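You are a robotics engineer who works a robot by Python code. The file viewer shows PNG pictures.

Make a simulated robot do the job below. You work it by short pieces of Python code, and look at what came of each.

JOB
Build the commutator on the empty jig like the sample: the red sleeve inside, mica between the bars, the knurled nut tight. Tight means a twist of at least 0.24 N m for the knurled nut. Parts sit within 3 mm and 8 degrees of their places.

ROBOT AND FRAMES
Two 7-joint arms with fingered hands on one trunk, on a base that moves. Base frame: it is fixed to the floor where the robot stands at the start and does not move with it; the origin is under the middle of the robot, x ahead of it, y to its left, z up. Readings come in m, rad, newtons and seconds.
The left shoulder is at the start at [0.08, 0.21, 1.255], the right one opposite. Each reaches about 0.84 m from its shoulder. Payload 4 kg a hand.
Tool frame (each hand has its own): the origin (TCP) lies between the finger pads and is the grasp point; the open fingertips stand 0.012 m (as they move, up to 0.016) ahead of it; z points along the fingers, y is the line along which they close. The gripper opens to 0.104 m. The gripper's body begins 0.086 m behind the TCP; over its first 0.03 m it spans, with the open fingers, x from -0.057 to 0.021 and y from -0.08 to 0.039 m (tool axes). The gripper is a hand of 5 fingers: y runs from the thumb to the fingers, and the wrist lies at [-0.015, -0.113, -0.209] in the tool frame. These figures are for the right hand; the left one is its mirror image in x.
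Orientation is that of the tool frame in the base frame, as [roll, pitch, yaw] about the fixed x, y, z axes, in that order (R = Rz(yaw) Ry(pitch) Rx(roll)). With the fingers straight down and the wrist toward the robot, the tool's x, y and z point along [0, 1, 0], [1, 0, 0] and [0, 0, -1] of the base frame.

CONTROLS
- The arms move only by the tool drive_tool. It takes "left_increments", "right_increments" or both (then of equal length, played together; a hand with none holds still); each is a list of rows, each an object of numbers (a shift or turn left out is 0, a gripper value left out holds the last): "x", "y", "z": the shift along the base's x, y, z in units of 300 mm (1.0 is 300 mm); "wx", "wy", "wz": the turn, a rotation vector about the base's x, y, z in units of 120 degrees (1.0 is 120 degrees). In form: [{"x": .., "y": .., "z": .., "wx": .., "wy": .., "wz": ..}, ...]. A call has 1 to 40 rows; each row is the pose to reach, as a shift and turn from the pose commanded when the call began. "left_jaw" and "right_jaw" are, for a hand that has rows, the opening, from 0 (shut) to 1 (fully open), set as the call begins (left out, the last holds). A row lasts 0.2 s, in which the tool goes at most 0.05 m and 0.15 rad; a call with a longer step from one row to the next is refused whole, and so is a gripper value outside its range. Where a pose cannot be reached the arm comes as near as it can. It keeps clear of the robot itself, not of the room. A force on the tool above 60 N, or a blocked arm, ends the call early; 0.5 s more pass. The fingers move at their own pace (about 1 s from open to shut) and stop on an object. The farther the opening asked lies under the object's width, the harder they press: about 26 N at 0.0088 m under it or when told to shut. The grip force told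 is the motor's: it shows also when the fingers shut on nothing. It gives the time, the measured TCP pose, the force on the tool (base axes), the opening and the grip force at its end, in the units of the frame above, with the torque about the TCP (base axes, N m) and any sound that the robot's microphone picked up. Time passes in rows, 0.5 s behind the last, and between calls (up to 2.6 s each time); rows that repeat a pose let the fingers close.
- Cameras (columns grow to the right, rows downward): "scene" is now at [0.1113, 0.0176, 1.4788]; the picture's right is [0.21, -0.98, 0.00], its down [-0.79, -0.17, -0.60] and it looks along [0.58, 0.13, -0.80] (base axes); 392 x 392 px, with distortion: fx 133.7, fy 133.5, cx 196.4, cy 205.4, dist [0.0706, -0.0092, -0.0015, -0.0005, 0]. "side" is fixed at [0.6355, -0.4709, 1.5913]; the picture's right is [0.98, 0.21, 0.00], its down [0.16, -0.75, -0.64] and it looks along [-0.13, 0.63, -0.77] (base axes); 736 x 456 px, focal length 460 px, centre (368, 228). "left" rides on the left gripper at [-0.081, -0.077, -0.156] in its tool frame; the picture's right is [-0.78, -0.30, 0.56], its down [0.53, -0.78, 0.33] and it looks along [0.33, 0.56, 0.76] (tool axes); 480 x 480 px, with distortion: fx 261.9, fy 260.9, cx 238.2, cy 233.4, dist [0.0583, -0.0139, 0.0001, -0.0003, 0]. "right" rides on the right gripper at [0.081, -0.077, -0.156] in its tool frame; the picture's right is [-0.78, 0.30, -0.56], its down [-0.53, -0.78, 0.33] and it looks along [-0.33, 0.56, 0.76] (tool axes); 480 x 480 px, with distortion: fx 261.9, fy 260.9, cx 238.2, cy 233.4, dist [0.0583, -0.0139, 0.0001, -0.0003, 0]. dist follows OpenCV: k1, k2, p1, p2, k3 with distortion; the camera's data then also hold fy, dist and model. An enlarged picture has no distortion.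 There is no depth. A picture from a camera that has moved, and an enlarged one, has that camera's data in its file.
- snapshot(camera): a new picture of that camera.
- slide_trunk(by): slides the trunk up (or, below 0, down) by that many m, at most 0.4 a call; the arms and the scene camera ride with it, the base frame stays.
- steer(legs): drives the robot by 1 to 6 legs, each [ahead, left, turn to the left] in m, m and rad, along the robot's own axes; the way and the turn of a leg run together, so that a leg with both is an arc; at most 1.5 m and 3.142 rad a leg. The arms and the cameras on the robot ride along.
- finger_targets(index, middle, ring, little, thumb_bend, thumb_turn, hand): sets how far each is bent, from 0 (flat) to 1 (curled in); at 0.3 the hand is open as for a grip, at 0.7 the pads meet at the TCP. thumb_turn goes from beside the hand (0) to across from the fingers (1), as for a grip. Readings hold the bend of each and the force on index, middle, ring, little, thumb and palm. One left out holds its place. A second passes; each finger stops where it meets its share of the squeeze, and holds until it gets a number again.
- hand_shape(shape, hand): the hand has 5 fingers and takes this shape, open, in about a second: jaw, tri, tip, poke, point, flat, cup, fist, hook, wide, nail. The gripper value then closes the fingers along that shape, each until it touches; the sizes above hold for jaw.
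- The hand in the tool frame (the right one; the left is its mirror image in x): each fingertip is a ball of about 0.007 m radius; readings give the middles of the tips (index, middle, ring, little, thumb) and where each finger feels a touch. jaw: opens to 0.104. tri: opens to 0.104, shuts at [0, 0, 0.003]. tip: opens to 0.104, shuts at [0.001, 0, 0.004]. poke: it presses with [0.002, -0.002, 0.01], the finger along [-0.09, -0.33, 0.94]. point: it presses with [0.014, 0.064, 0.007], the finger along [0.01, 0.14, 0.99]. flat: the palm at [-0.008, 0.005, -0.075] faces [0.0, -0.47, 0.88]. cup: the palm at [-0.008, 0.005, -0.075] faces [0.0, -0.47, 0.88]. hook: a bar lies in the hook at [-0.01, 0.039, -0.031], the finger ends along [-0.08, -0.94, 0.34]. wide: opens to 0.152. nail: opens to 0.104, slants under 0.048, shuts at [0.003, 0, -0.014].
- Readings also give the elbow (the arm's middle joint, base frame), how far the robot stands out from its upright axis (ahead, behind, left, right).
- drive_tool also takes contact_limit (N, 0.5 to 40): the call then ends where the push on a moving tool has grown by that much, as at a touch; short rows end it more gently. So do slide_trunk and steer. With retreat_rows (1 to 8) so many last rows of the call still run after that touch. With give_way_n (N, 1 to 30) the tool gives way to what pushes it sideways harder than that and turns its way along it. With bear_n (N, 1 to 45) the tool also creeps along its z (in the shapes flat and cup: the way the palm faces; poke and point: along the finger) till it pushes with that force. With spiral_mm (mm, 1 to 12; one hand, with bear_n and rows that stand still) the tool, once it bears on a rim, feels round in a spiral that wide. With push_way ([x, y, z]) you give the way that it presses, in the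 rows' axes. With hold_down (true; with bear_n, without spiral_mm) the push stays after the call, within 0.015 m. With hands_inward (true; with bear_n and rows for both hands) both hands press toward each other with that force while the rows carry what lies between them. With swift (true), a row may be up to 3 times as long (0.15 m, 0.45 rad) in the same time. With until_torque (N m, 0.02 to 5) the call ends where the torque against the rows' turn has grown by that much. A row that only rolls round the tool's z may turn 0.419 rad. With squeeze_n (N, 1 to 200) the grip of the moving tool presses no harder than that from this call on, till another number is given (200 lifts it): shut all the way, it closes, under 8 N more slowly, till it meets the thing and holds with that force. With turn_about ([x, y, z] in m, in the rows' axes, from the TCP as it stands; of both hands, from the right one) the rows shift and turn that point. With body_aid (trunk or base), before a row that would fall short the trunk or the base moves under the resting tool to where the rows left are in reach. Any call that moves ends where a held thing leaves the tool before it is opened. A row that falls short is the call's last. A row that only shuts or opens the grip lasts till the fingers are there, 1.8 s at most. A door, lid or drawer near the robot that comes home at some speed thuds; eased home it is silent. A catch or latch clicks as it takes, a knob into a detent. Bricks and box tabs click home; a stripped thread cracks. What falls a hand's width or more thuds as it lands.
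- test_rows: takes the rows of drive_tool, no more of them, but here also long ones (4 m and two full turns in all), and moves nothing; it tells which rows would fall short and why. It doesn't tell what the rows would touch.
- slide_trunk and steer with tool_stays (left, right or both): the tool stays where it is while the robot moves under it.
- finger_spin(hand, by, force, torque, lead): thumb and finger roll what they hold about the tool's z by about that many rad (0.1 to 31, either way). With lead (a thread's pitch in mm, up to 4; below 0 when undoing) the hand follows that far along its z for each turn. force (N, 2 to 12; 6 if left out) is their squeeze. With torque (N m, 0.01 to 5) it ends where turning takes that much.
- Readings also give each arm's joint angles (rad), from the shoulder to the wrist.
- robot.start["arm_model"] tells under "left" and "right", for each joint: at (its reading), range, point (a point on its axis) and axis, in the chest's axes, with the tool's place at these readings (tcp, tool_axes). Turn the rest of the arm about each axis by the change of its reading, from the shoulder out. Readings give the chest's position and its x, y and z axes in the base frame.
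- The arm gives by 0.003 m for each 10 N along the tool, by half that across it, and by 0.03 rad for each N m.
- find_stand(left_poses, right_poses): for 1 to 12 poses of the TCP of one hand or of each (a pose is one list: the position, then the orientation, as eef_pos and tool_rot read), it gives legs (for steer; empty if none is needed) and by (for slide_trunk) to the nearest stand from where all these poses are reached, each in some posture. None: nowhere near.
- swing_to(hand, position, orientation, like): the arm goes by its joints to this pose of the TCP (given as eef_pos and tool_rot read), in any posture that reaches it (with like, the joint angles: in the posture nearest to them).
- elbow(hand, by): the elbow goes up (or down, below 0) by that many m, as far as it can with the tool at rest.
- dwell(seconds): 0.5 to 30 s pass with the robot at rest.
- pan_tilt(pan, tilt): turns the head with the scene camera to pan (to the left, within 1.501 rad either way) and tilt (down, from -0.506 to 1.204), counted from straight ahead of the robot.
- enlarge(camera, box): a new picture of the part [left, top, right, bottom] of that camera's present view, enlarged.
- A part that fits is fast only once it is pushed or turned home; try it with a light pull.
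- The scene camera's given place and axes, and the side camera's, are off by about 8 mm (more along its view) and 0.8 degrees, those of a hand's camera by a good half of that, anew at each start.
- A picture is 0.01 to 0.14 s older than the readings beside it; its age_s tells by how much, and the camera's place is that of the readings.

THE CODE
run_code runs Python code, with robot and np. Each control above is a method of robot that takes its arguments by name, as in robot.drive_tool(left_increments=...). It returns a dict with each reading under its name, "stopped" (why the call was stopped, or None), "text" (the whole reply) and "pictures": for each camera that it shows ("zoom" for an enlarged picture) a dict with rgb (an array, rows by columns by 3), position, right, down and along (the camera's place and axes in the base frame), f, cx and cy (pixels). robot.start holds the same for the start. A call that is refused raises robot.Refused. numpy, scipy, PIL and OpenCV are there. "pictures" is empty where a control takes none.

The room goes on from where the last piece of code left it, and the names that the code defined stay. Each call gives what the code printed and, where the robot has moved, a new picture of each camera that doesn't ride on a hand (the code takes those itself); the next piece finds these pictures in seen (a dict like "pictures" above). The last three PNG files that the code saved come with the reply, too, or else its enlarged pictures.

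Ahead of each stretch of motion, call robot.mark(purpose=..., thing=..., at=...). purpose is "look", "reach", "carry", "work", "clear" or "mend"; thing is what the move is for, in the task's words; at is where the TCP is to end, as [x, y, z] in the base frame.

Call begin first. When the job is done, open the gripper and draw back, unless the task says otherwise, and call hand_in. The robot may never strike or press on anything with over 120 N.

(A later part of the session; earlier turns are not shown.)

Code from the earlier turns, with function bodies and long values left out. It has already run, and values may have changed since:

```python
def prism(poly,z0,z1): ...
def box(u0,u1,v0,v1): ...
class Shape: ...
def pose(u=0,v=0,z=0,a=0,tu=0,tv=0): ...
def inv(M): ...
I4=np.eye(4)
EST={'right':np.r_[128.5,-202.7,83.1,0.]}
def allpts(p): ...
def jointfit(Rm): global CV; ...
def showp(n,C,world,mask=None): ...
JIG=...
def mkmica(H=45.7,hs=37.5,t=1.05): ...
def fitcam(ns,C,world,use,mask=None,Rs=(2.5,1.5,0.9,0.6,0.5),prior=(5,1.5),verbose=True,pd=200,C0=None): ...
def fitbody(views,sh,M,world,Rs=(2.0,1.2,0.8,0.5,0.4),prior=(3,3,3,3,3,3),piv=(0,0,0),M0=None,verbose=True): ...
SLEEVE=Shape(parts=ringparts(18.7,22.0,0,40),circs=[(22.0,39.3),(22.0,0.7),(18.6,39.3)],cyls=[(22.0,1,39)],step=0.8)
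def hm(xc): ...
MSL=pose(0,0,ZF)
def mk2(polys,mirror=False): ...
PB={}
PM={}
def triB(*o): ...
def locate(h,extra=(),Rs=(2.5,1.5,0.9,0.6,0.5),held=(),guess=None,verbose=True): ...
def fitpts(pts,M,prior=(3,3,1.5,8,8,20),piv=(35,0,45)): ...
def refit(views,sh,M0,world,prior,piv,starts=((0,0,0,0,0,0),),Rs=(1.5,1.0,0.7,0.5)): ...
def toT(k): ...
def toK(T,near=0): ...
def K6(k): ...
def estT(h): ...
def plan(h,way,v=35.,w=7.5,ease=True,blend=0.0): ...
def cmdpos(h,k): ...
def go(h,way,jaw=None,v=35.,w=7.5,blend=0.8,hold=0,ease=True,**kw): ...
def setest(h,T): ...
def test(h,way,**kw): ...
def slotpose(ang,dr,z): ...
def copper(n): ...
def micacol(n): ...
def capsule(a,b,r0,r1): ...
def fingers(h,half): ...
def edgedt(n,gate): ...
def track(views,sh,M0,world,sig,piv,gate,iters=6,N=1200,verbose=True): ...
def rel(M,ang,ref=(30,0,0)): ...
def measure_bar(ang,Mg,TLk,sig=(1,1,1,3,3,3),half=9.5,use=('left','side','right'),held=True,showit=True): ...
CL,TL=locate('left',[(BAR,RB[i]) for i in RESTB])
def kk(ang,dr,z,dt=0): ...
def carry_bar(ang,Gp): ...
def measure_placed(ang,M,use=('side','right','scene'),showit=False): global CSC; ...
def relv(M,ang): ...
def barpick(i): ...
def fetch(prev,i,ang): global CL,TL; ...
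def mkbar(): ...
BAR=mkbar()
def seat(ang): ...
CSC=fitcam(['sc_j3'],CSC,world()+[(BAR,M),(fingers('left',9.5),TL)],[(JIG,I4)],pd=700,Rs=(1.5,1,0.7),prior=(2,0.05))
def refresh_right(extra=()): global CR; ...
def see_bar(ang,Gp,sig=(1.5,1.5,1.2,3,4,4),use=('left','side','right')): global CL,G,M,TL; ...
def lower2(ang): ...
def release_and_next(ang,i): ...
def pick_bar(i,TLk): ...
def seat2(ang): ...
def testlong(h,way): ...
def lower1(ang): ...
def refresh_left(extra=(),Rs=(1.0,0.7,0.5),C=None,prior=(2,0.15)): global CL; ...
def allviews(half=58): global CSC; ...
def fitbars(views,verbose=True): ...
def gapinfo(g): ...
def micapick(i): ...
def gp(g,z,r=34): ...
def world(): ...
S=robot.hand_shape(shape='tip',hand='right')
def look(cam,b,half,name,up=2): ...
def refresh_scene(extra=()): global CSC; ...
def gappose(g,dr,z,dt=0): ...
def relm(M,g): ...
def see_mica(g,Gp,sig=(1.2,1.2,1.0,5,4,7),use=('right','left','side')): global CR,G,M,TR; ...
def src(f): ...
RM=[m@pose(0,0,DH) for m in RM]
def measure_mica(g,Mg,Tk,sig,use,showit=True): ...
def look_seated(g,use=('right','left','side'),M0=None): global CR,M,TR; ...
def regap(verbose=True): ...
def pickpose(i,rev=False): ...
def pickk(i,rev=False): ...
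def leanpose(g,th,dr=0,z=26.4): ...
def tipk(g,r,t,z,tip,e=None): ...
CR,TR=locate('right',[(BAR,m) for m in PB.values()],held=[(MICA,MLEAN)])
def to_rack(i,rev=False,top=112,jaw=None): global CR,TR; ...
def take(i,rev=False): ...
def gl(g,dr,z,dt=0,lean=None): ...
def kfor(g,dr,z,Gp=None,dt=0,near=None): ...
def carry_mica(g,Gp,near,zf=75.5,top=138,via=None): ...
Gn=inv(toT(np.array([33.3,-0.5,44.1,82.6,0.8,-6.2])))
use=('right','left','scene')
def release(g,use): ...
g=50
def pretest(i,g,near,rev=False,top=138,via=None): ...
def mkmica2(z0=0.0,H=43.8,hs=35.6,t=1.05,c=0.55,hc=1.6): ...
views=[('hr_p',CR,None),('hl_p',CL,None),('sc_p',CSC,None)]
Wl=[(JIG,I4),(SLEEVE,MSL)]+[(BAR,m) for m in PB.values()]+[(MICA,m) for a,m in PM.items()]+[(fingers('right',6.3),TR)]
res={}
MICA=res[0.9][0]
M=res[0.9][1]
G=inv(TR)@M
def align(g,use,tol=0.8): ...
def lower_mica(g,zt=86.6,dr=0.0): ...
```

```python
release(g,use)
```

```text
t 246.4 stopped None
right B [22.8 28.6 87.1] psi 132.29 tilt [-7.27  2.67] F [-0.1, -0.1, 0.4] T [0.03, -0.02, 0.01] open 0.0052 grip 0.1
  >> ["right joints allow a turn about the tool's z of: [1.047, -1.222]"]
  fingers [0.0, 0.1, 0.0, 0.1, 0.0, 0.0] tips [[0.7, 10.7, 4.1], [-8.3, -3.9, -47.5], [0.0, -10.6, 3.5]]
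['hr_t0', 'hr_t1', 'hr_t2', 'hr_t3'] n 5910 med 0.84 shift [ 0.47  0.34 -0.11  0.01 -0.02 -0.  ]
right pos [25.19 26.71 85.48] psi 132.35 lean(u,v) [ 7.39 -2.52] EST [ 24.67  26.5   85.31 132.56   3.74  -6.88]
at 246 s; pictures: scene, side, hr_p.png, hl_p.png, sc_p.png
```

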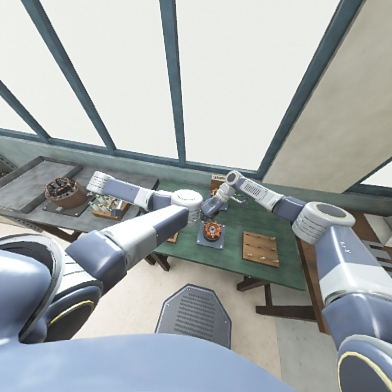

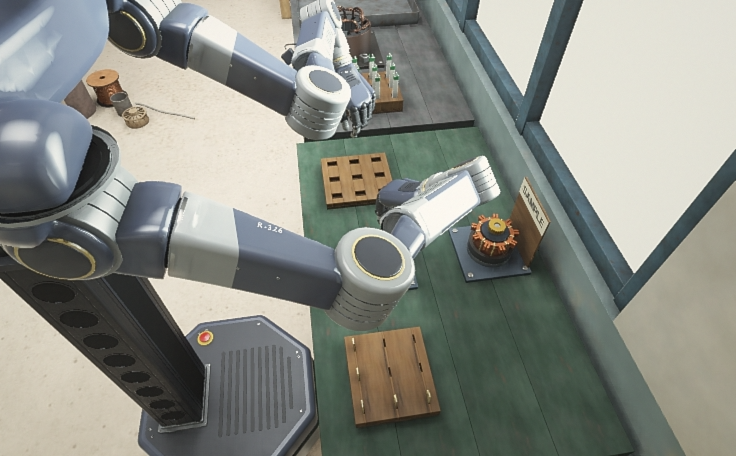

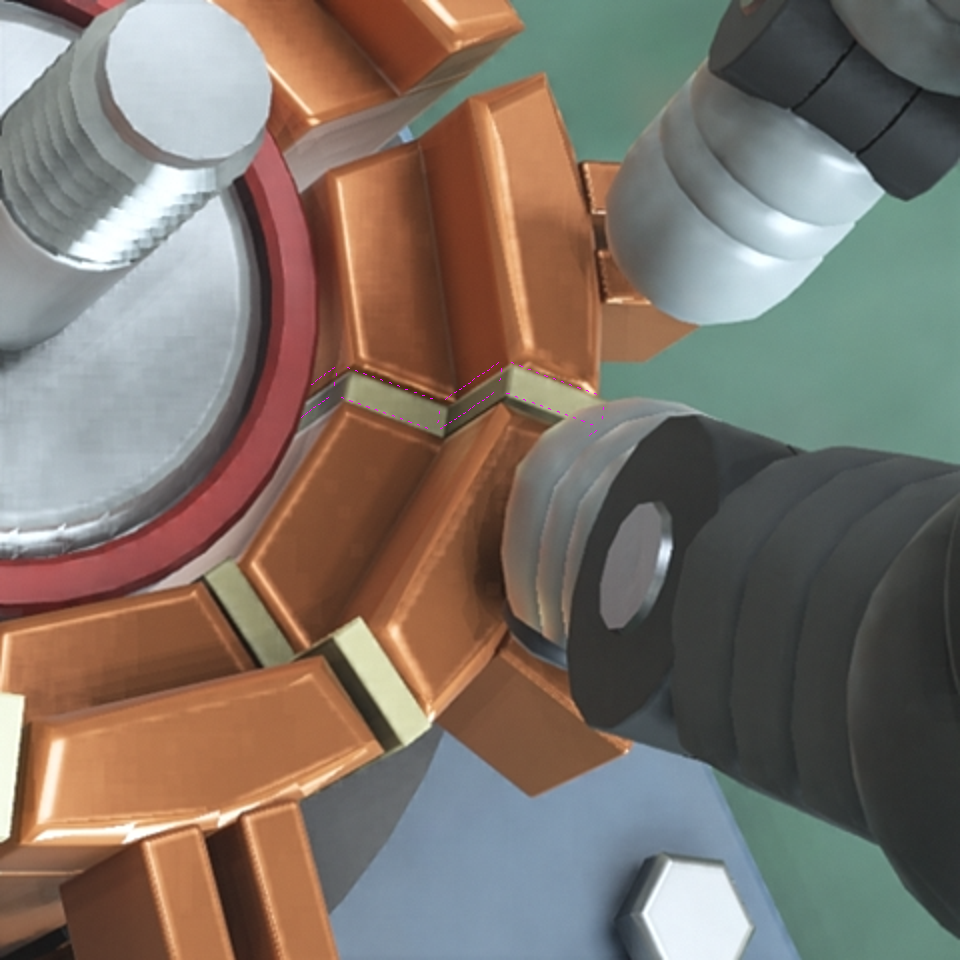

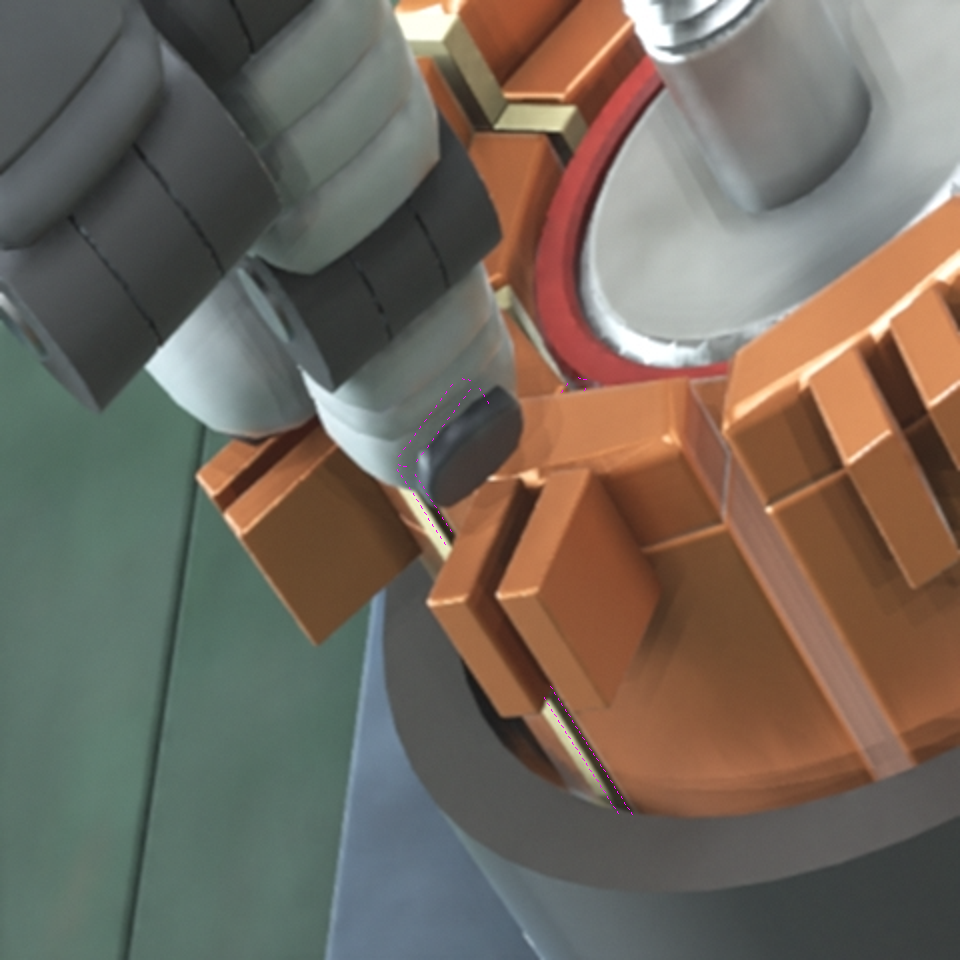

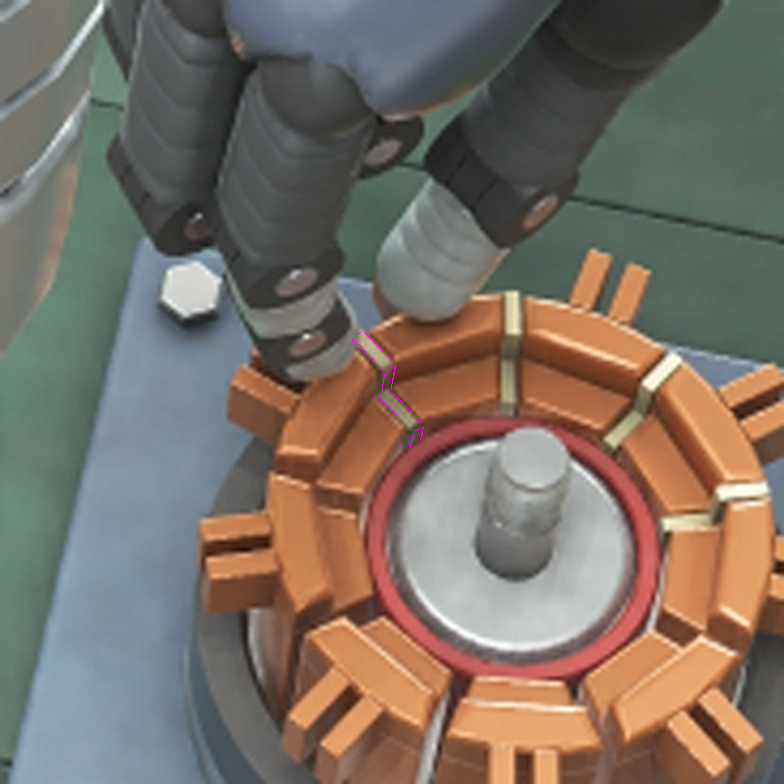

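```python
PM[50]=gappose(50,0,26.4)
def pickk(i,rev=False):
    p=micapick(i)
    if not rev: return np.array([p[0]-0.8,p[1]-0.1,50.4,-7,0,-7.0])
    return np.array([p[0]+0.3,p[1]+1.1,50.4,173,0,-7.0])
Gnorm=inv(toT(np.array([33.8,-1.2,44.4,82.2,0.8,-6.4])))
Grev=inv(toT(np.array([33.0,1.2,44.4,-97.8,-0.8,-6.4])))
Gn=Grev
print(toK(RM[0]@inv(Grev),173).round(1),pickk(0,True),kfor(210,7,75,Grev,near=113).round(1))
def fulltest(i,g,near,rev,top=138,via=None):
    e=EST['right'];k0=pickk(i,rev);hv=k0.copy();hv[2]=70;m0=e+(hv-e)*0.55;m0[2]=112
    k=kfor(g,7,75.5,Gn,near=near);up=k.copy();up[2]=top;mid=(k0+up)/2;mid[2]=top
    if via is not None: mid[:2]=via
    way=[np.r_[e[:2],104,e[3:]],m0,hv,k0,np.r_[k0[:2],105,k0[3:]],mid,up,k,kfor(g,0,42,Gn,near=near)]
    n_,t_=test('right',way,v=45,w=12,blend=0.3,ease=False);print(i,g,n_,t_);return 'every row' in t_
for i in (0,3,6): fulltest(i,210,113,True)
```

```text
[ -75.3 -186.9   50.6  172.4   -0.7   -4.2] [ -75.7 -186.8   50.4  173.     0.    -7. ] [-35.9 -21.8 119.2 111.   -3.3  -6.7]
0 210 14 every row is in reach
3 210 15 every row is in reach
6 210 18 every row is in reach
at 246 s; pictures: scene, side
```

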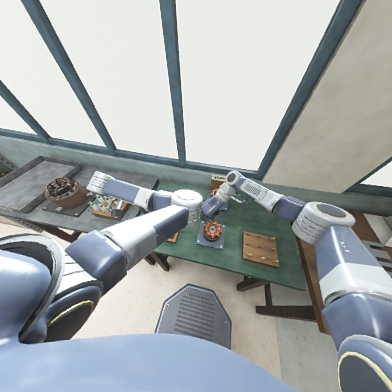

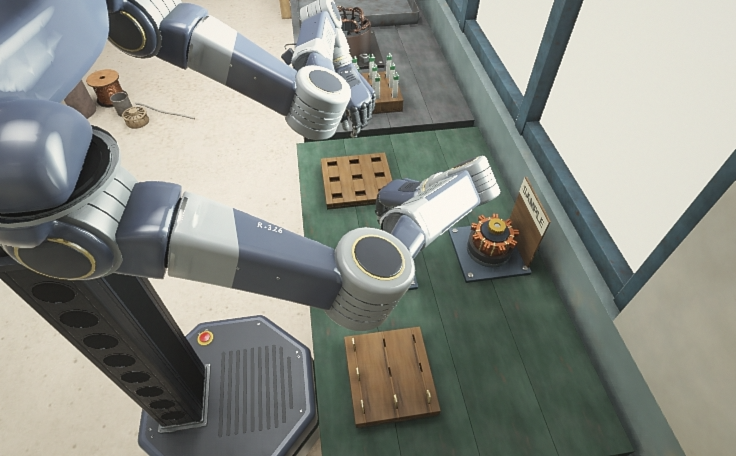

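```python
def pickk(i,rev=False):
    p=micapick(i)
    if not rev: return np.array([p[0]-0.8,p[1]-0.1,50.4,-7,0,-7.0])
    return np.array([p[0]+0.5,p[1]+1.1,50.4,172.5,0,-6.0])
to_rack(0,True,top=122)
```

```text
t 249.1 stopped None
right B [ -77.1 -184.3   71.1] psi 172.68 tilt [-5.67  1.02] F [-0.1, 0.2, 0.0] T [0.02, -0.03, 0.01] open 0.0052 grip 0.1
  >> ["right joints allow a turn about the tool's z of: [4.014, -1.047]"]
['hr_t0', 'hr_t1', 'hr_t2', 'hr_t3'] n 1785 med 0.46 shift [ 1.01  1.42  0.28  0.07 -0.01 -0.26]
right pos [ -74.68 -185.13   69.86] psi 172.74 lean(u,v) [ 5.89 -0.89] EST [ -75.5 -186.8   70.   172.5    0.    -6. ]
at 249 s; pictures: scene, side, hr_p.png
```

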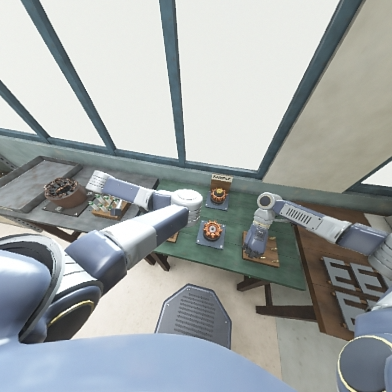

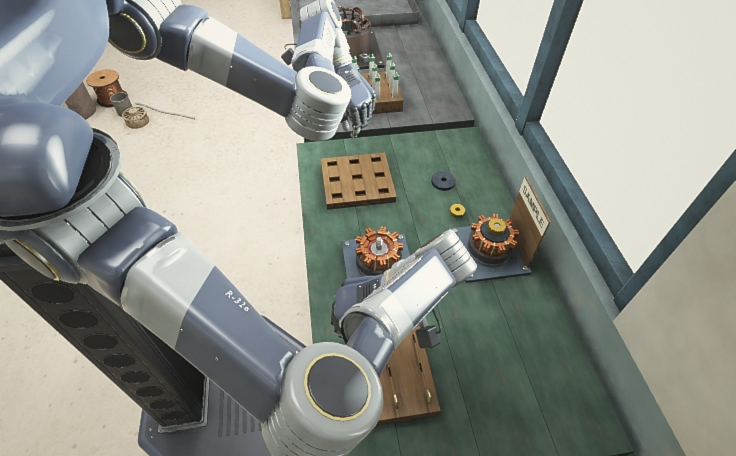

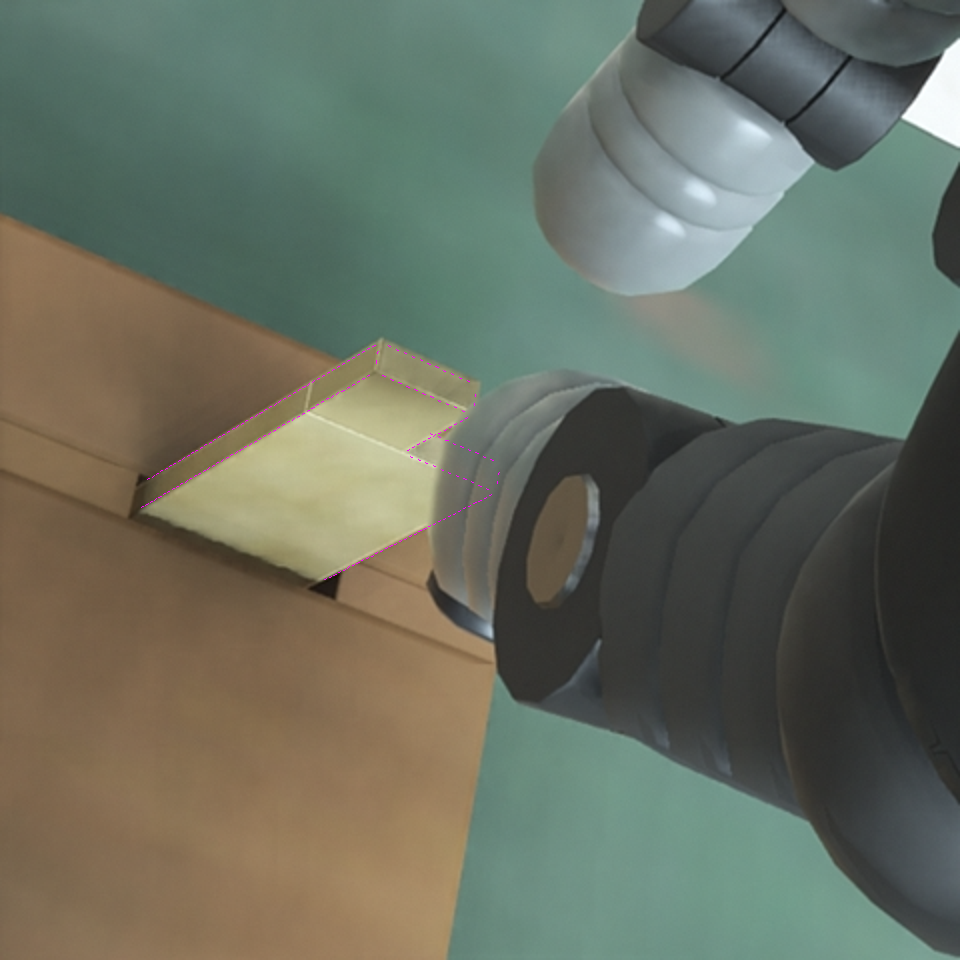

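```python
g=210
if pretest(0,g,113,True,top=132):
    take(0,True);carry_mica(g,Gn,113,top=132)
    use=('right','left','scene')
    see_mica(g,Gn,sig=(1,1,1,3,3,5),use=use)
```

```text
12 every row is in reach
t 250.6 stopped None
right B [ -76.9 -186.3   52.7] psi 172.61 tilt [-5.63  0.9 ] F [0.4, -0.2, -0.3] T [-0.01, 0.0, 0.01] open 0.0138 grip 0.1
  >> ["right joints allow a turn about the tool's z of: [4.887, -1.047]"]
t 252.1 stopped None
right B [ -76.8 -186.3   52.8] psi 172.61 tilt [-5.63  0.9 ] F [0.1, 0.5, -0.2] T [0.0, 0.01, 0.0] open 0.0 grip 4.6
  >> ["right joints allow a turn about the tool's z of: [4.887, -1.047]"]
  fingers [5.7, 0.1, 0.0, 0.0, 5.8, 0.0] tips [[2.1, 4.5, 3.2], [-7.5, -3.5, -51.9], [0.1, -8.3, 2.4]]
t 255.1 stopped None
right B [-37.3 -21.6 121. ] psi 111.26 tilt [0.74 7.17] F [0.5, 0.4, 0.3] T [-0.01, 0.02, 0.02] open 0.0 grip 5.4
  >> ["right joints allow a turn about the tool's z of: [0.524, -2.269]"]
['hr_t0', 'hr_t1', 'hr_t2', 'hr_t3'] n 3886 med 0.78 shift [-1.26  0.35 -0.78 -0.12 -0.42  0.12]
right pos [-36.5  -23.14 119.38] psi 111.18 lean(u,v) [-0.41 -7.06] EST [-35.89 -21.76 119.73 111.03  -3.28  -6.73]
 left cam moved [ 0.09 -0.37  0.  ]
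 scene cam moved [-0.27 -0.4  -1.43]
 track [-0.37 -0.2  -1.27  1.21 -0.14  3.17] cost 204.0 of 552
 body n [150, 171, 93] med 0.42 change [-0.48 -0.16 -1.22  1.13 -0.22  5.68]
MICA dr,dt,z,yaw,lean r,t [ 8.1   1.33 73.9   5.69  1.95 -1.36]
 G [ 33.65   1.51  45.6  256.52  -0.81  -7.55] fingers [6.0, 0.1, 0.0, 0.0, 5.9, 0.0]
at 255 s; pictures: scene, side, hr_p.png, hl_p.png, sc_p.png
```

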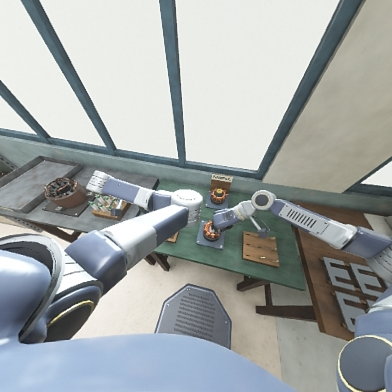

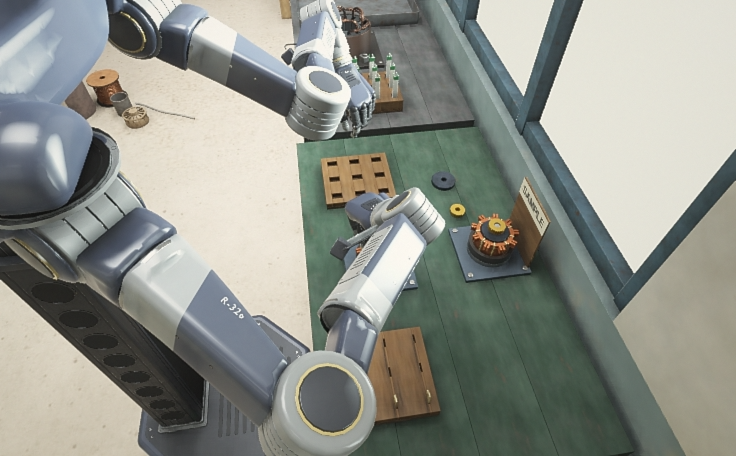

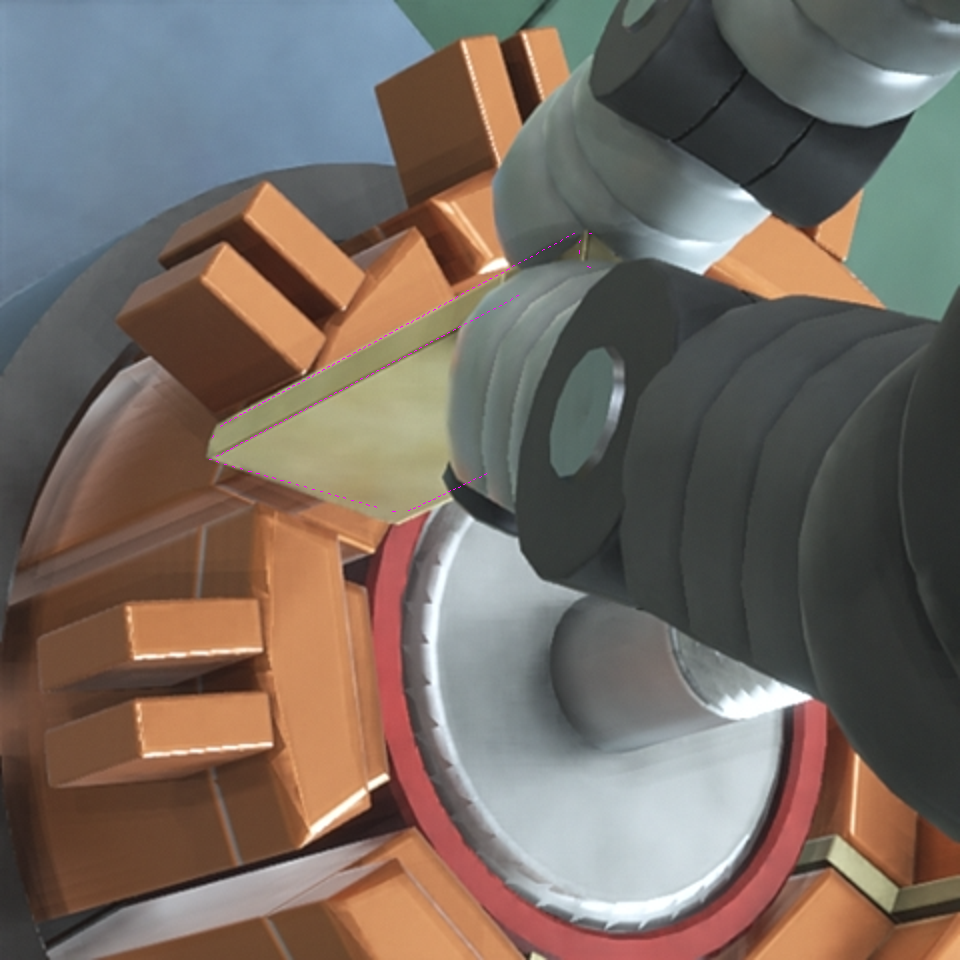

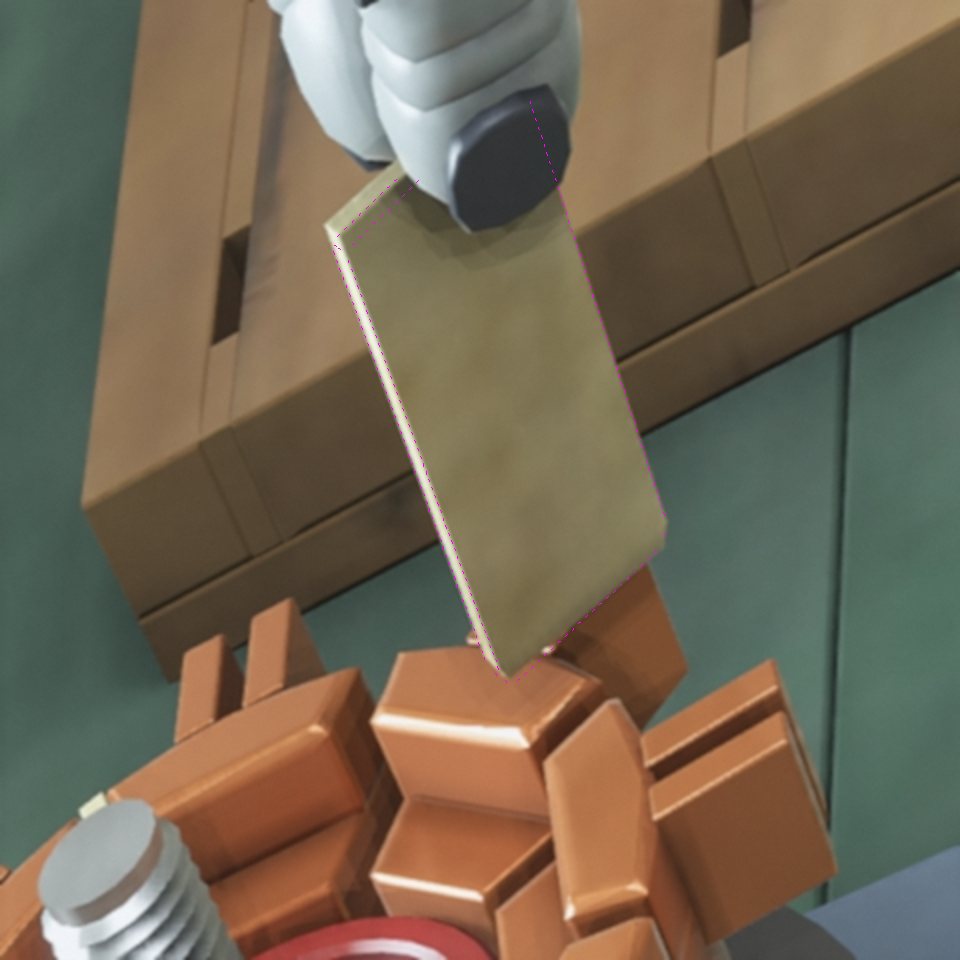

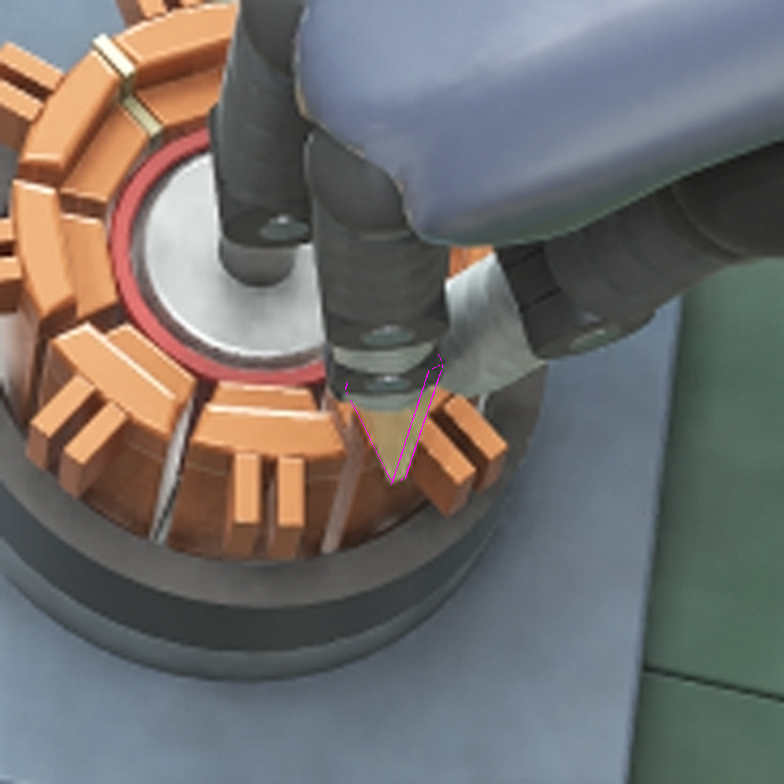

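```python
def yawG(Gp,d): return Gp@pose(34,0,0)@pose(0,0,0,d)@pose(-34,0,0)
see_mica(g,yawG(G,-3),sig=(0.7,0.7,0.7,1.5,1.5,2.5),use=('right','left','scene','side'))
```

```text
['hr_t0', 'hr_t1', 'hr_t2', 'hr_t3'] n 1830 med 0.77 shift [ 0.32  0.23  0.57 -0.01 -0.18  0.2 ]
right pos [-36.1  -22.73 119.06] psi 111.08 lean(u,v) [-0.2  -6.94] EST [-36.5  -23.14 119.38 111.02  -2.93  -6.46]
 left cam moved [-0.01 -0.    0.  ]
 scene cam moved [ 0.02  0.   -0.04]
 track [0.57 0.21 0.21 0.17 0.07 1.55] cost 288.0 of 691
 body n [153, 168, 73, 87] med 0.57 change [ 0.54  0.21  0.29 -0.04  0.25  3.22]
MICA dr,dt,z,yaw,lean r,t [ 8.13  1.33 73.86  5.84  1.94 -1.3 ]
 G [ 33.08   1.33  45.3  256.28  -0.56  -7.46] fingers [6.0, 0.1, 0.0, 0.0, 5.9, 0.0]
at 255 s; pictures: hl_p.png, sd_p.png, sc_p.png
```

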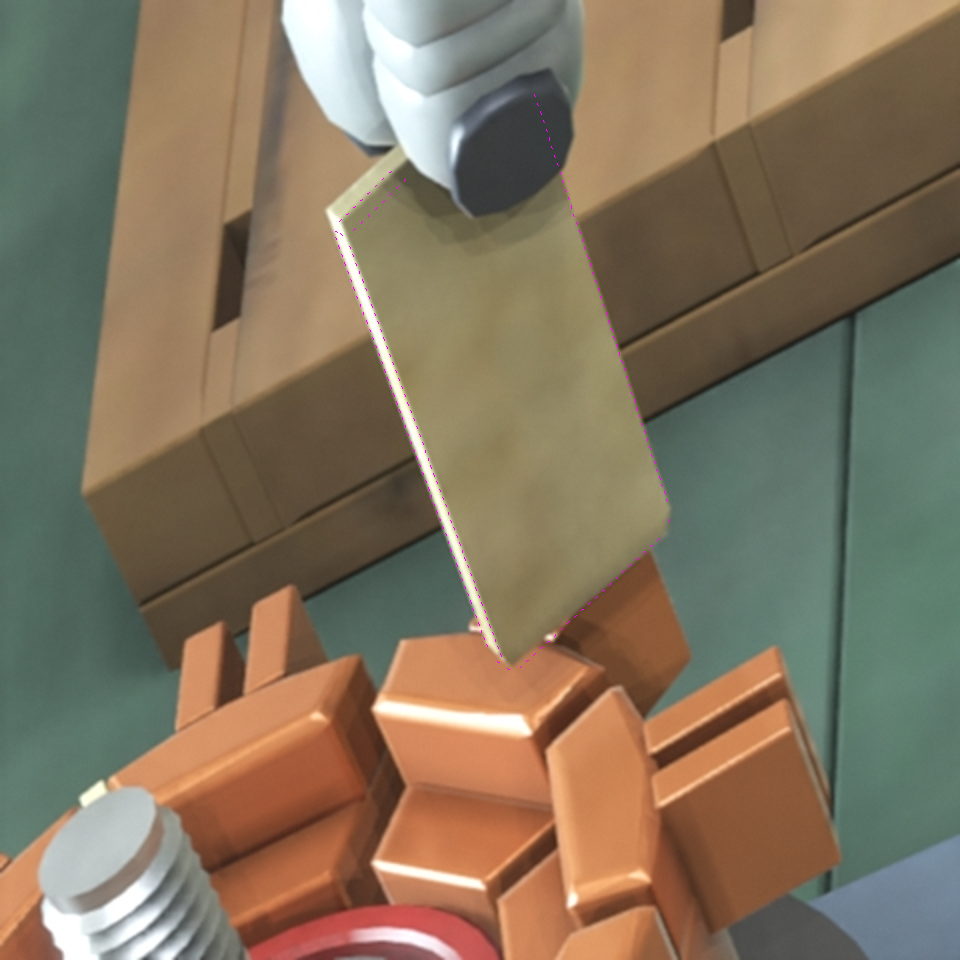

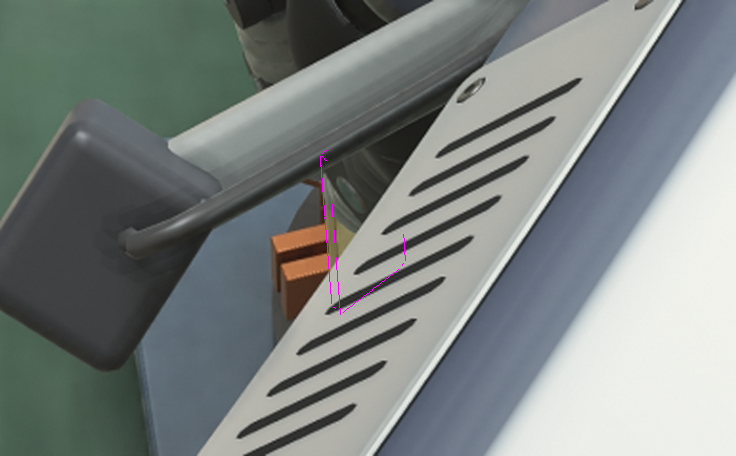

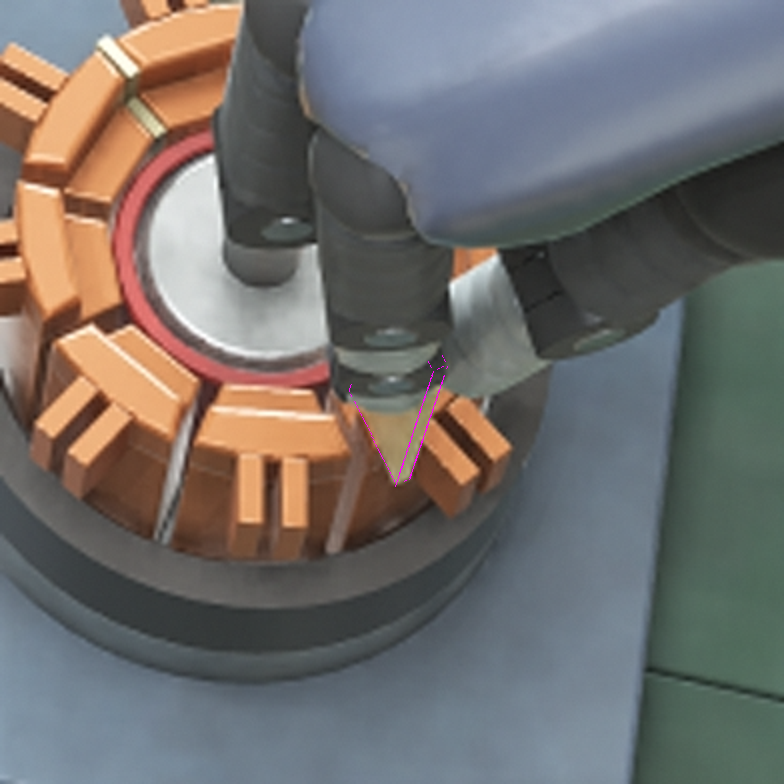

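```python
G=yawG(G,-1)
use=('right','left','scene')
print(align(g,use))
```

```text
t 256.1 stopped None
right B [-37.3 -22.8 118.6] psi 106.52 tilt [1.42 8.41] F [-0.1, 0.1, 0.5] T [0.02, -0.01, -0.02] open 0.0 grip 4.9
  >> ["right joints allow a turn about the tool's z of: [0.524, -2.443]"]
['hr_t0', 'hr_t1', 'hr_t2', 'hr_t3'] n 3697 med 0.72 shift [-1.21 -0.57 -1.96 -0.2   0.33 -0.39]
right pos [-37.42 -23.51 117.39] psi 106.41 lean(u,v) [-1.21 -8.53] EST [-35.91 -21.91 116.42 106.13  -3.01  -8.  ]
 left cam moved [-0.27 -0.17 -0.19]
 scene cam moved [ 0.04 -0.12 -0.61]
 track [ 0.04 -0.28 -0.33 -0.34 -0.72 -3.06] cost 194.0 of 537
 body n [156, 189, 94] med 0.83 change [ 0.03 -0.31 -0.42 -0.13 -0.84 -3.67]
MICA dr,dt,z,yaw,lean r,t [ 9.3   0.71 71.8  -3.66  2.16 -0.07]
 G [ 33.01   1.55  45.74 261.    -1.42  -7.49] fingers [6.2, 0.0, 0.1, 0.0, 6.2, 0.0]
True
at 256 s; pictures: scene, side, hr_p.png, hl_p.png, sc_p.png
```

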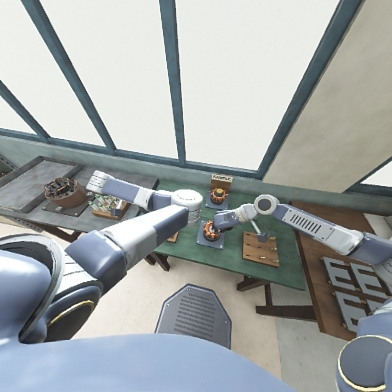

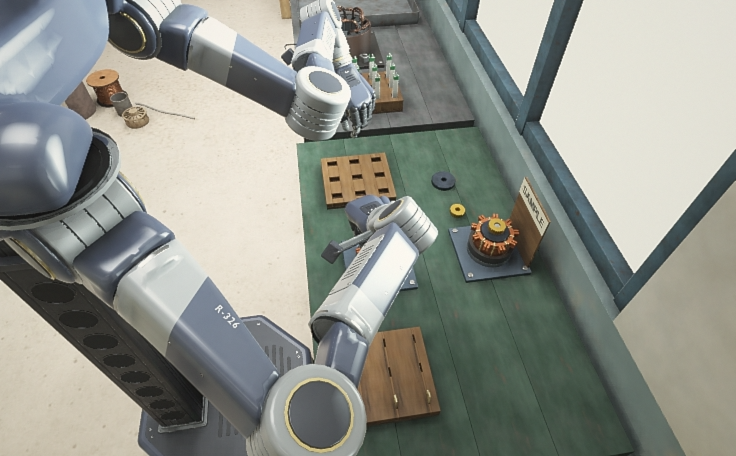

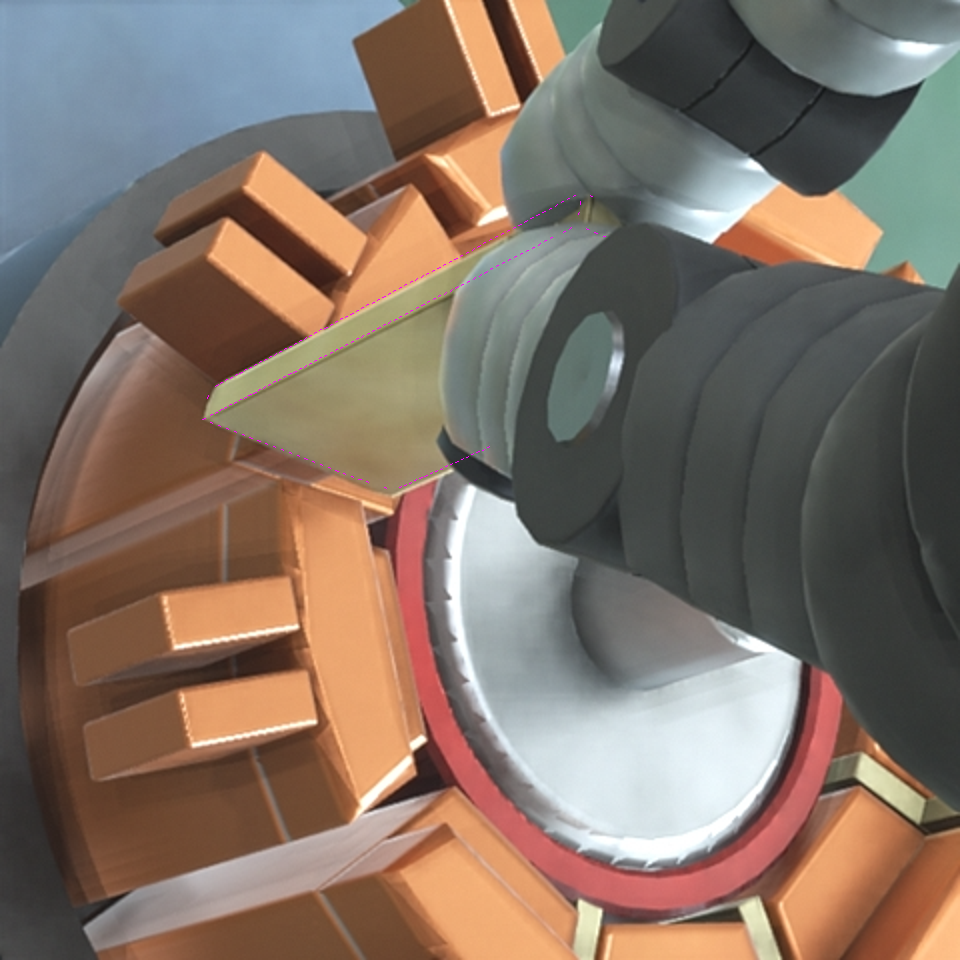

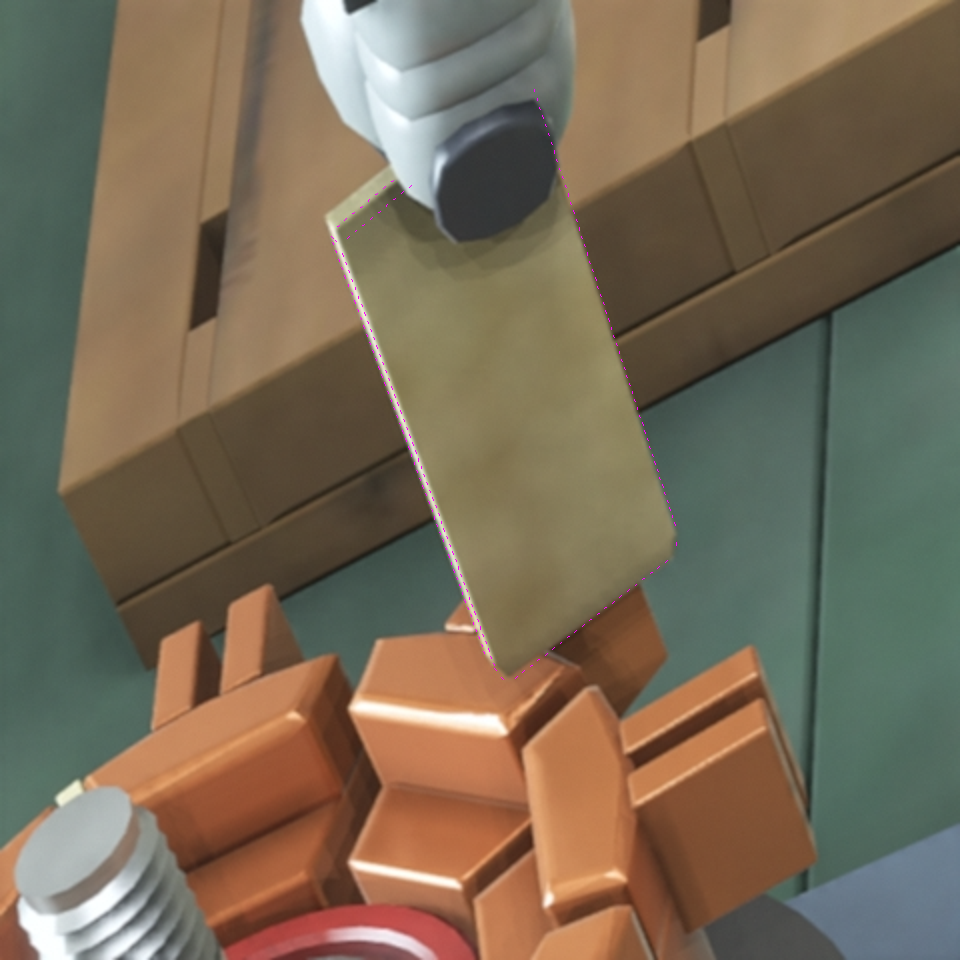

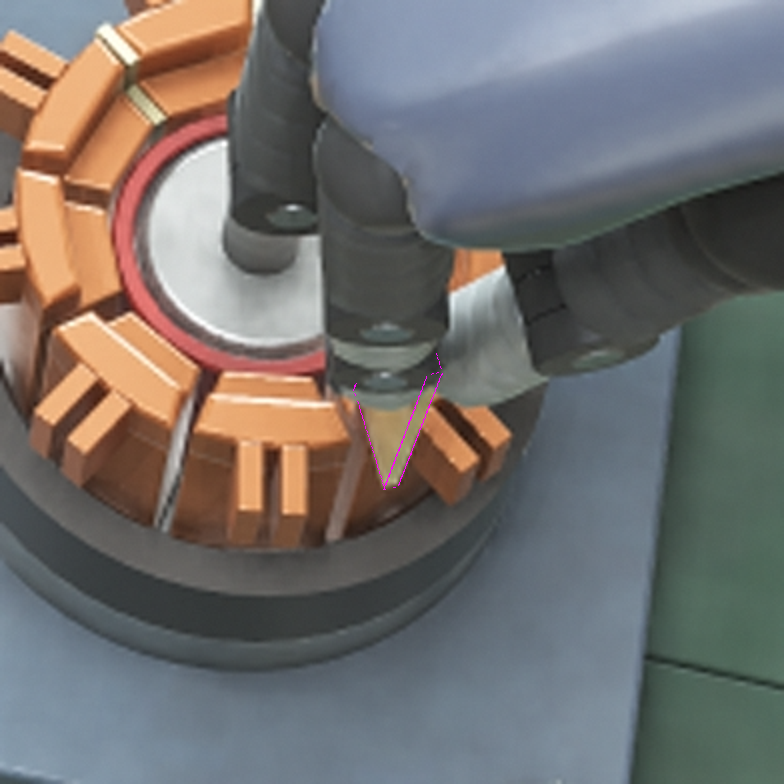

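```python
G=yawG(G,0.8)
print(relm(TR@G,g).round(2))
def lower_mica(g,zt=86.6,dr=0.0,first=None):
    z0=relm(TR@G,g)[2]
    ke=kfor(g,0,40);zf=40+zt-ke[2]
    way=([kfor(g,7.5,71.3)] if z0>72.0 else [kfor(g,7.5,z0-0.4)])+[kfor(g,7.3,68.5),kfor(g,6.7,65),kfor(g,6,58),kfor(g,dr,zf+4),kfor(g,dr,zf)]
    go('right',way,v=3.6,w=1.5,blend=0.4,contact_limit=3)
    return zf
print(lower_mica(g,87.0));see_mica(g,G,sig=(0.6,0.6,0.6,1.0,1.0,1.5),use=use)
```

```text
[ 9.29  0.65 71.8  -2.86  2.16 -0.07]
t 259.2 stopped None
right B [-30.  -16.3  89.1] psi 109.25 tilt [1.13 8.68] F [-0.2, 0.3, -0.4] T [-0.01, -0.01, 0.0] open 0.0 grip 5.3
  >> ["right joints allow a turn about the tool's z of: [0.524, -2.269]"]
41.439788884054536
['hr_t0', 'hr_t1', 'hr_t2', 'hr_t3'] n 2834 med 0.69 shift [ 1.28 -0.59 -0.55  0.08  0.01  0.22]
right pos [-29.43 -18.32  88.3 ] psi 109.20 lean(u,v) [-0.91 -8.8 ] EST [-29.65 -18.76  87.   109.05  -3.89  -7.91]
 left cam moved [0.17 0.17 0.22]
 scene cam moved [ 0.02  0.09 -0.27]
 track [ 0.05 -0.05  0.93  0.01 -0.11 -0.4 ] cost 138.0 of 395
 body n [127, 90, 110] med 0.43 change [-0.15 -0.02  1.11 -0.37 -0.59  2.04]
MICA dr,dt,z,yaw,lean r,t [ 0.01 -0.83 43.8   1.94  1.78  0.53]
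 G [ 33.28   1.59  44.65 258.21  -2.07  -7.24] fingers [6.1, 0.0, 0.1, 0.0, 6.1, 0.0]
at 259 s; pictures: scene, side, hr_p.png, hl_p.png, sc_p.png
```

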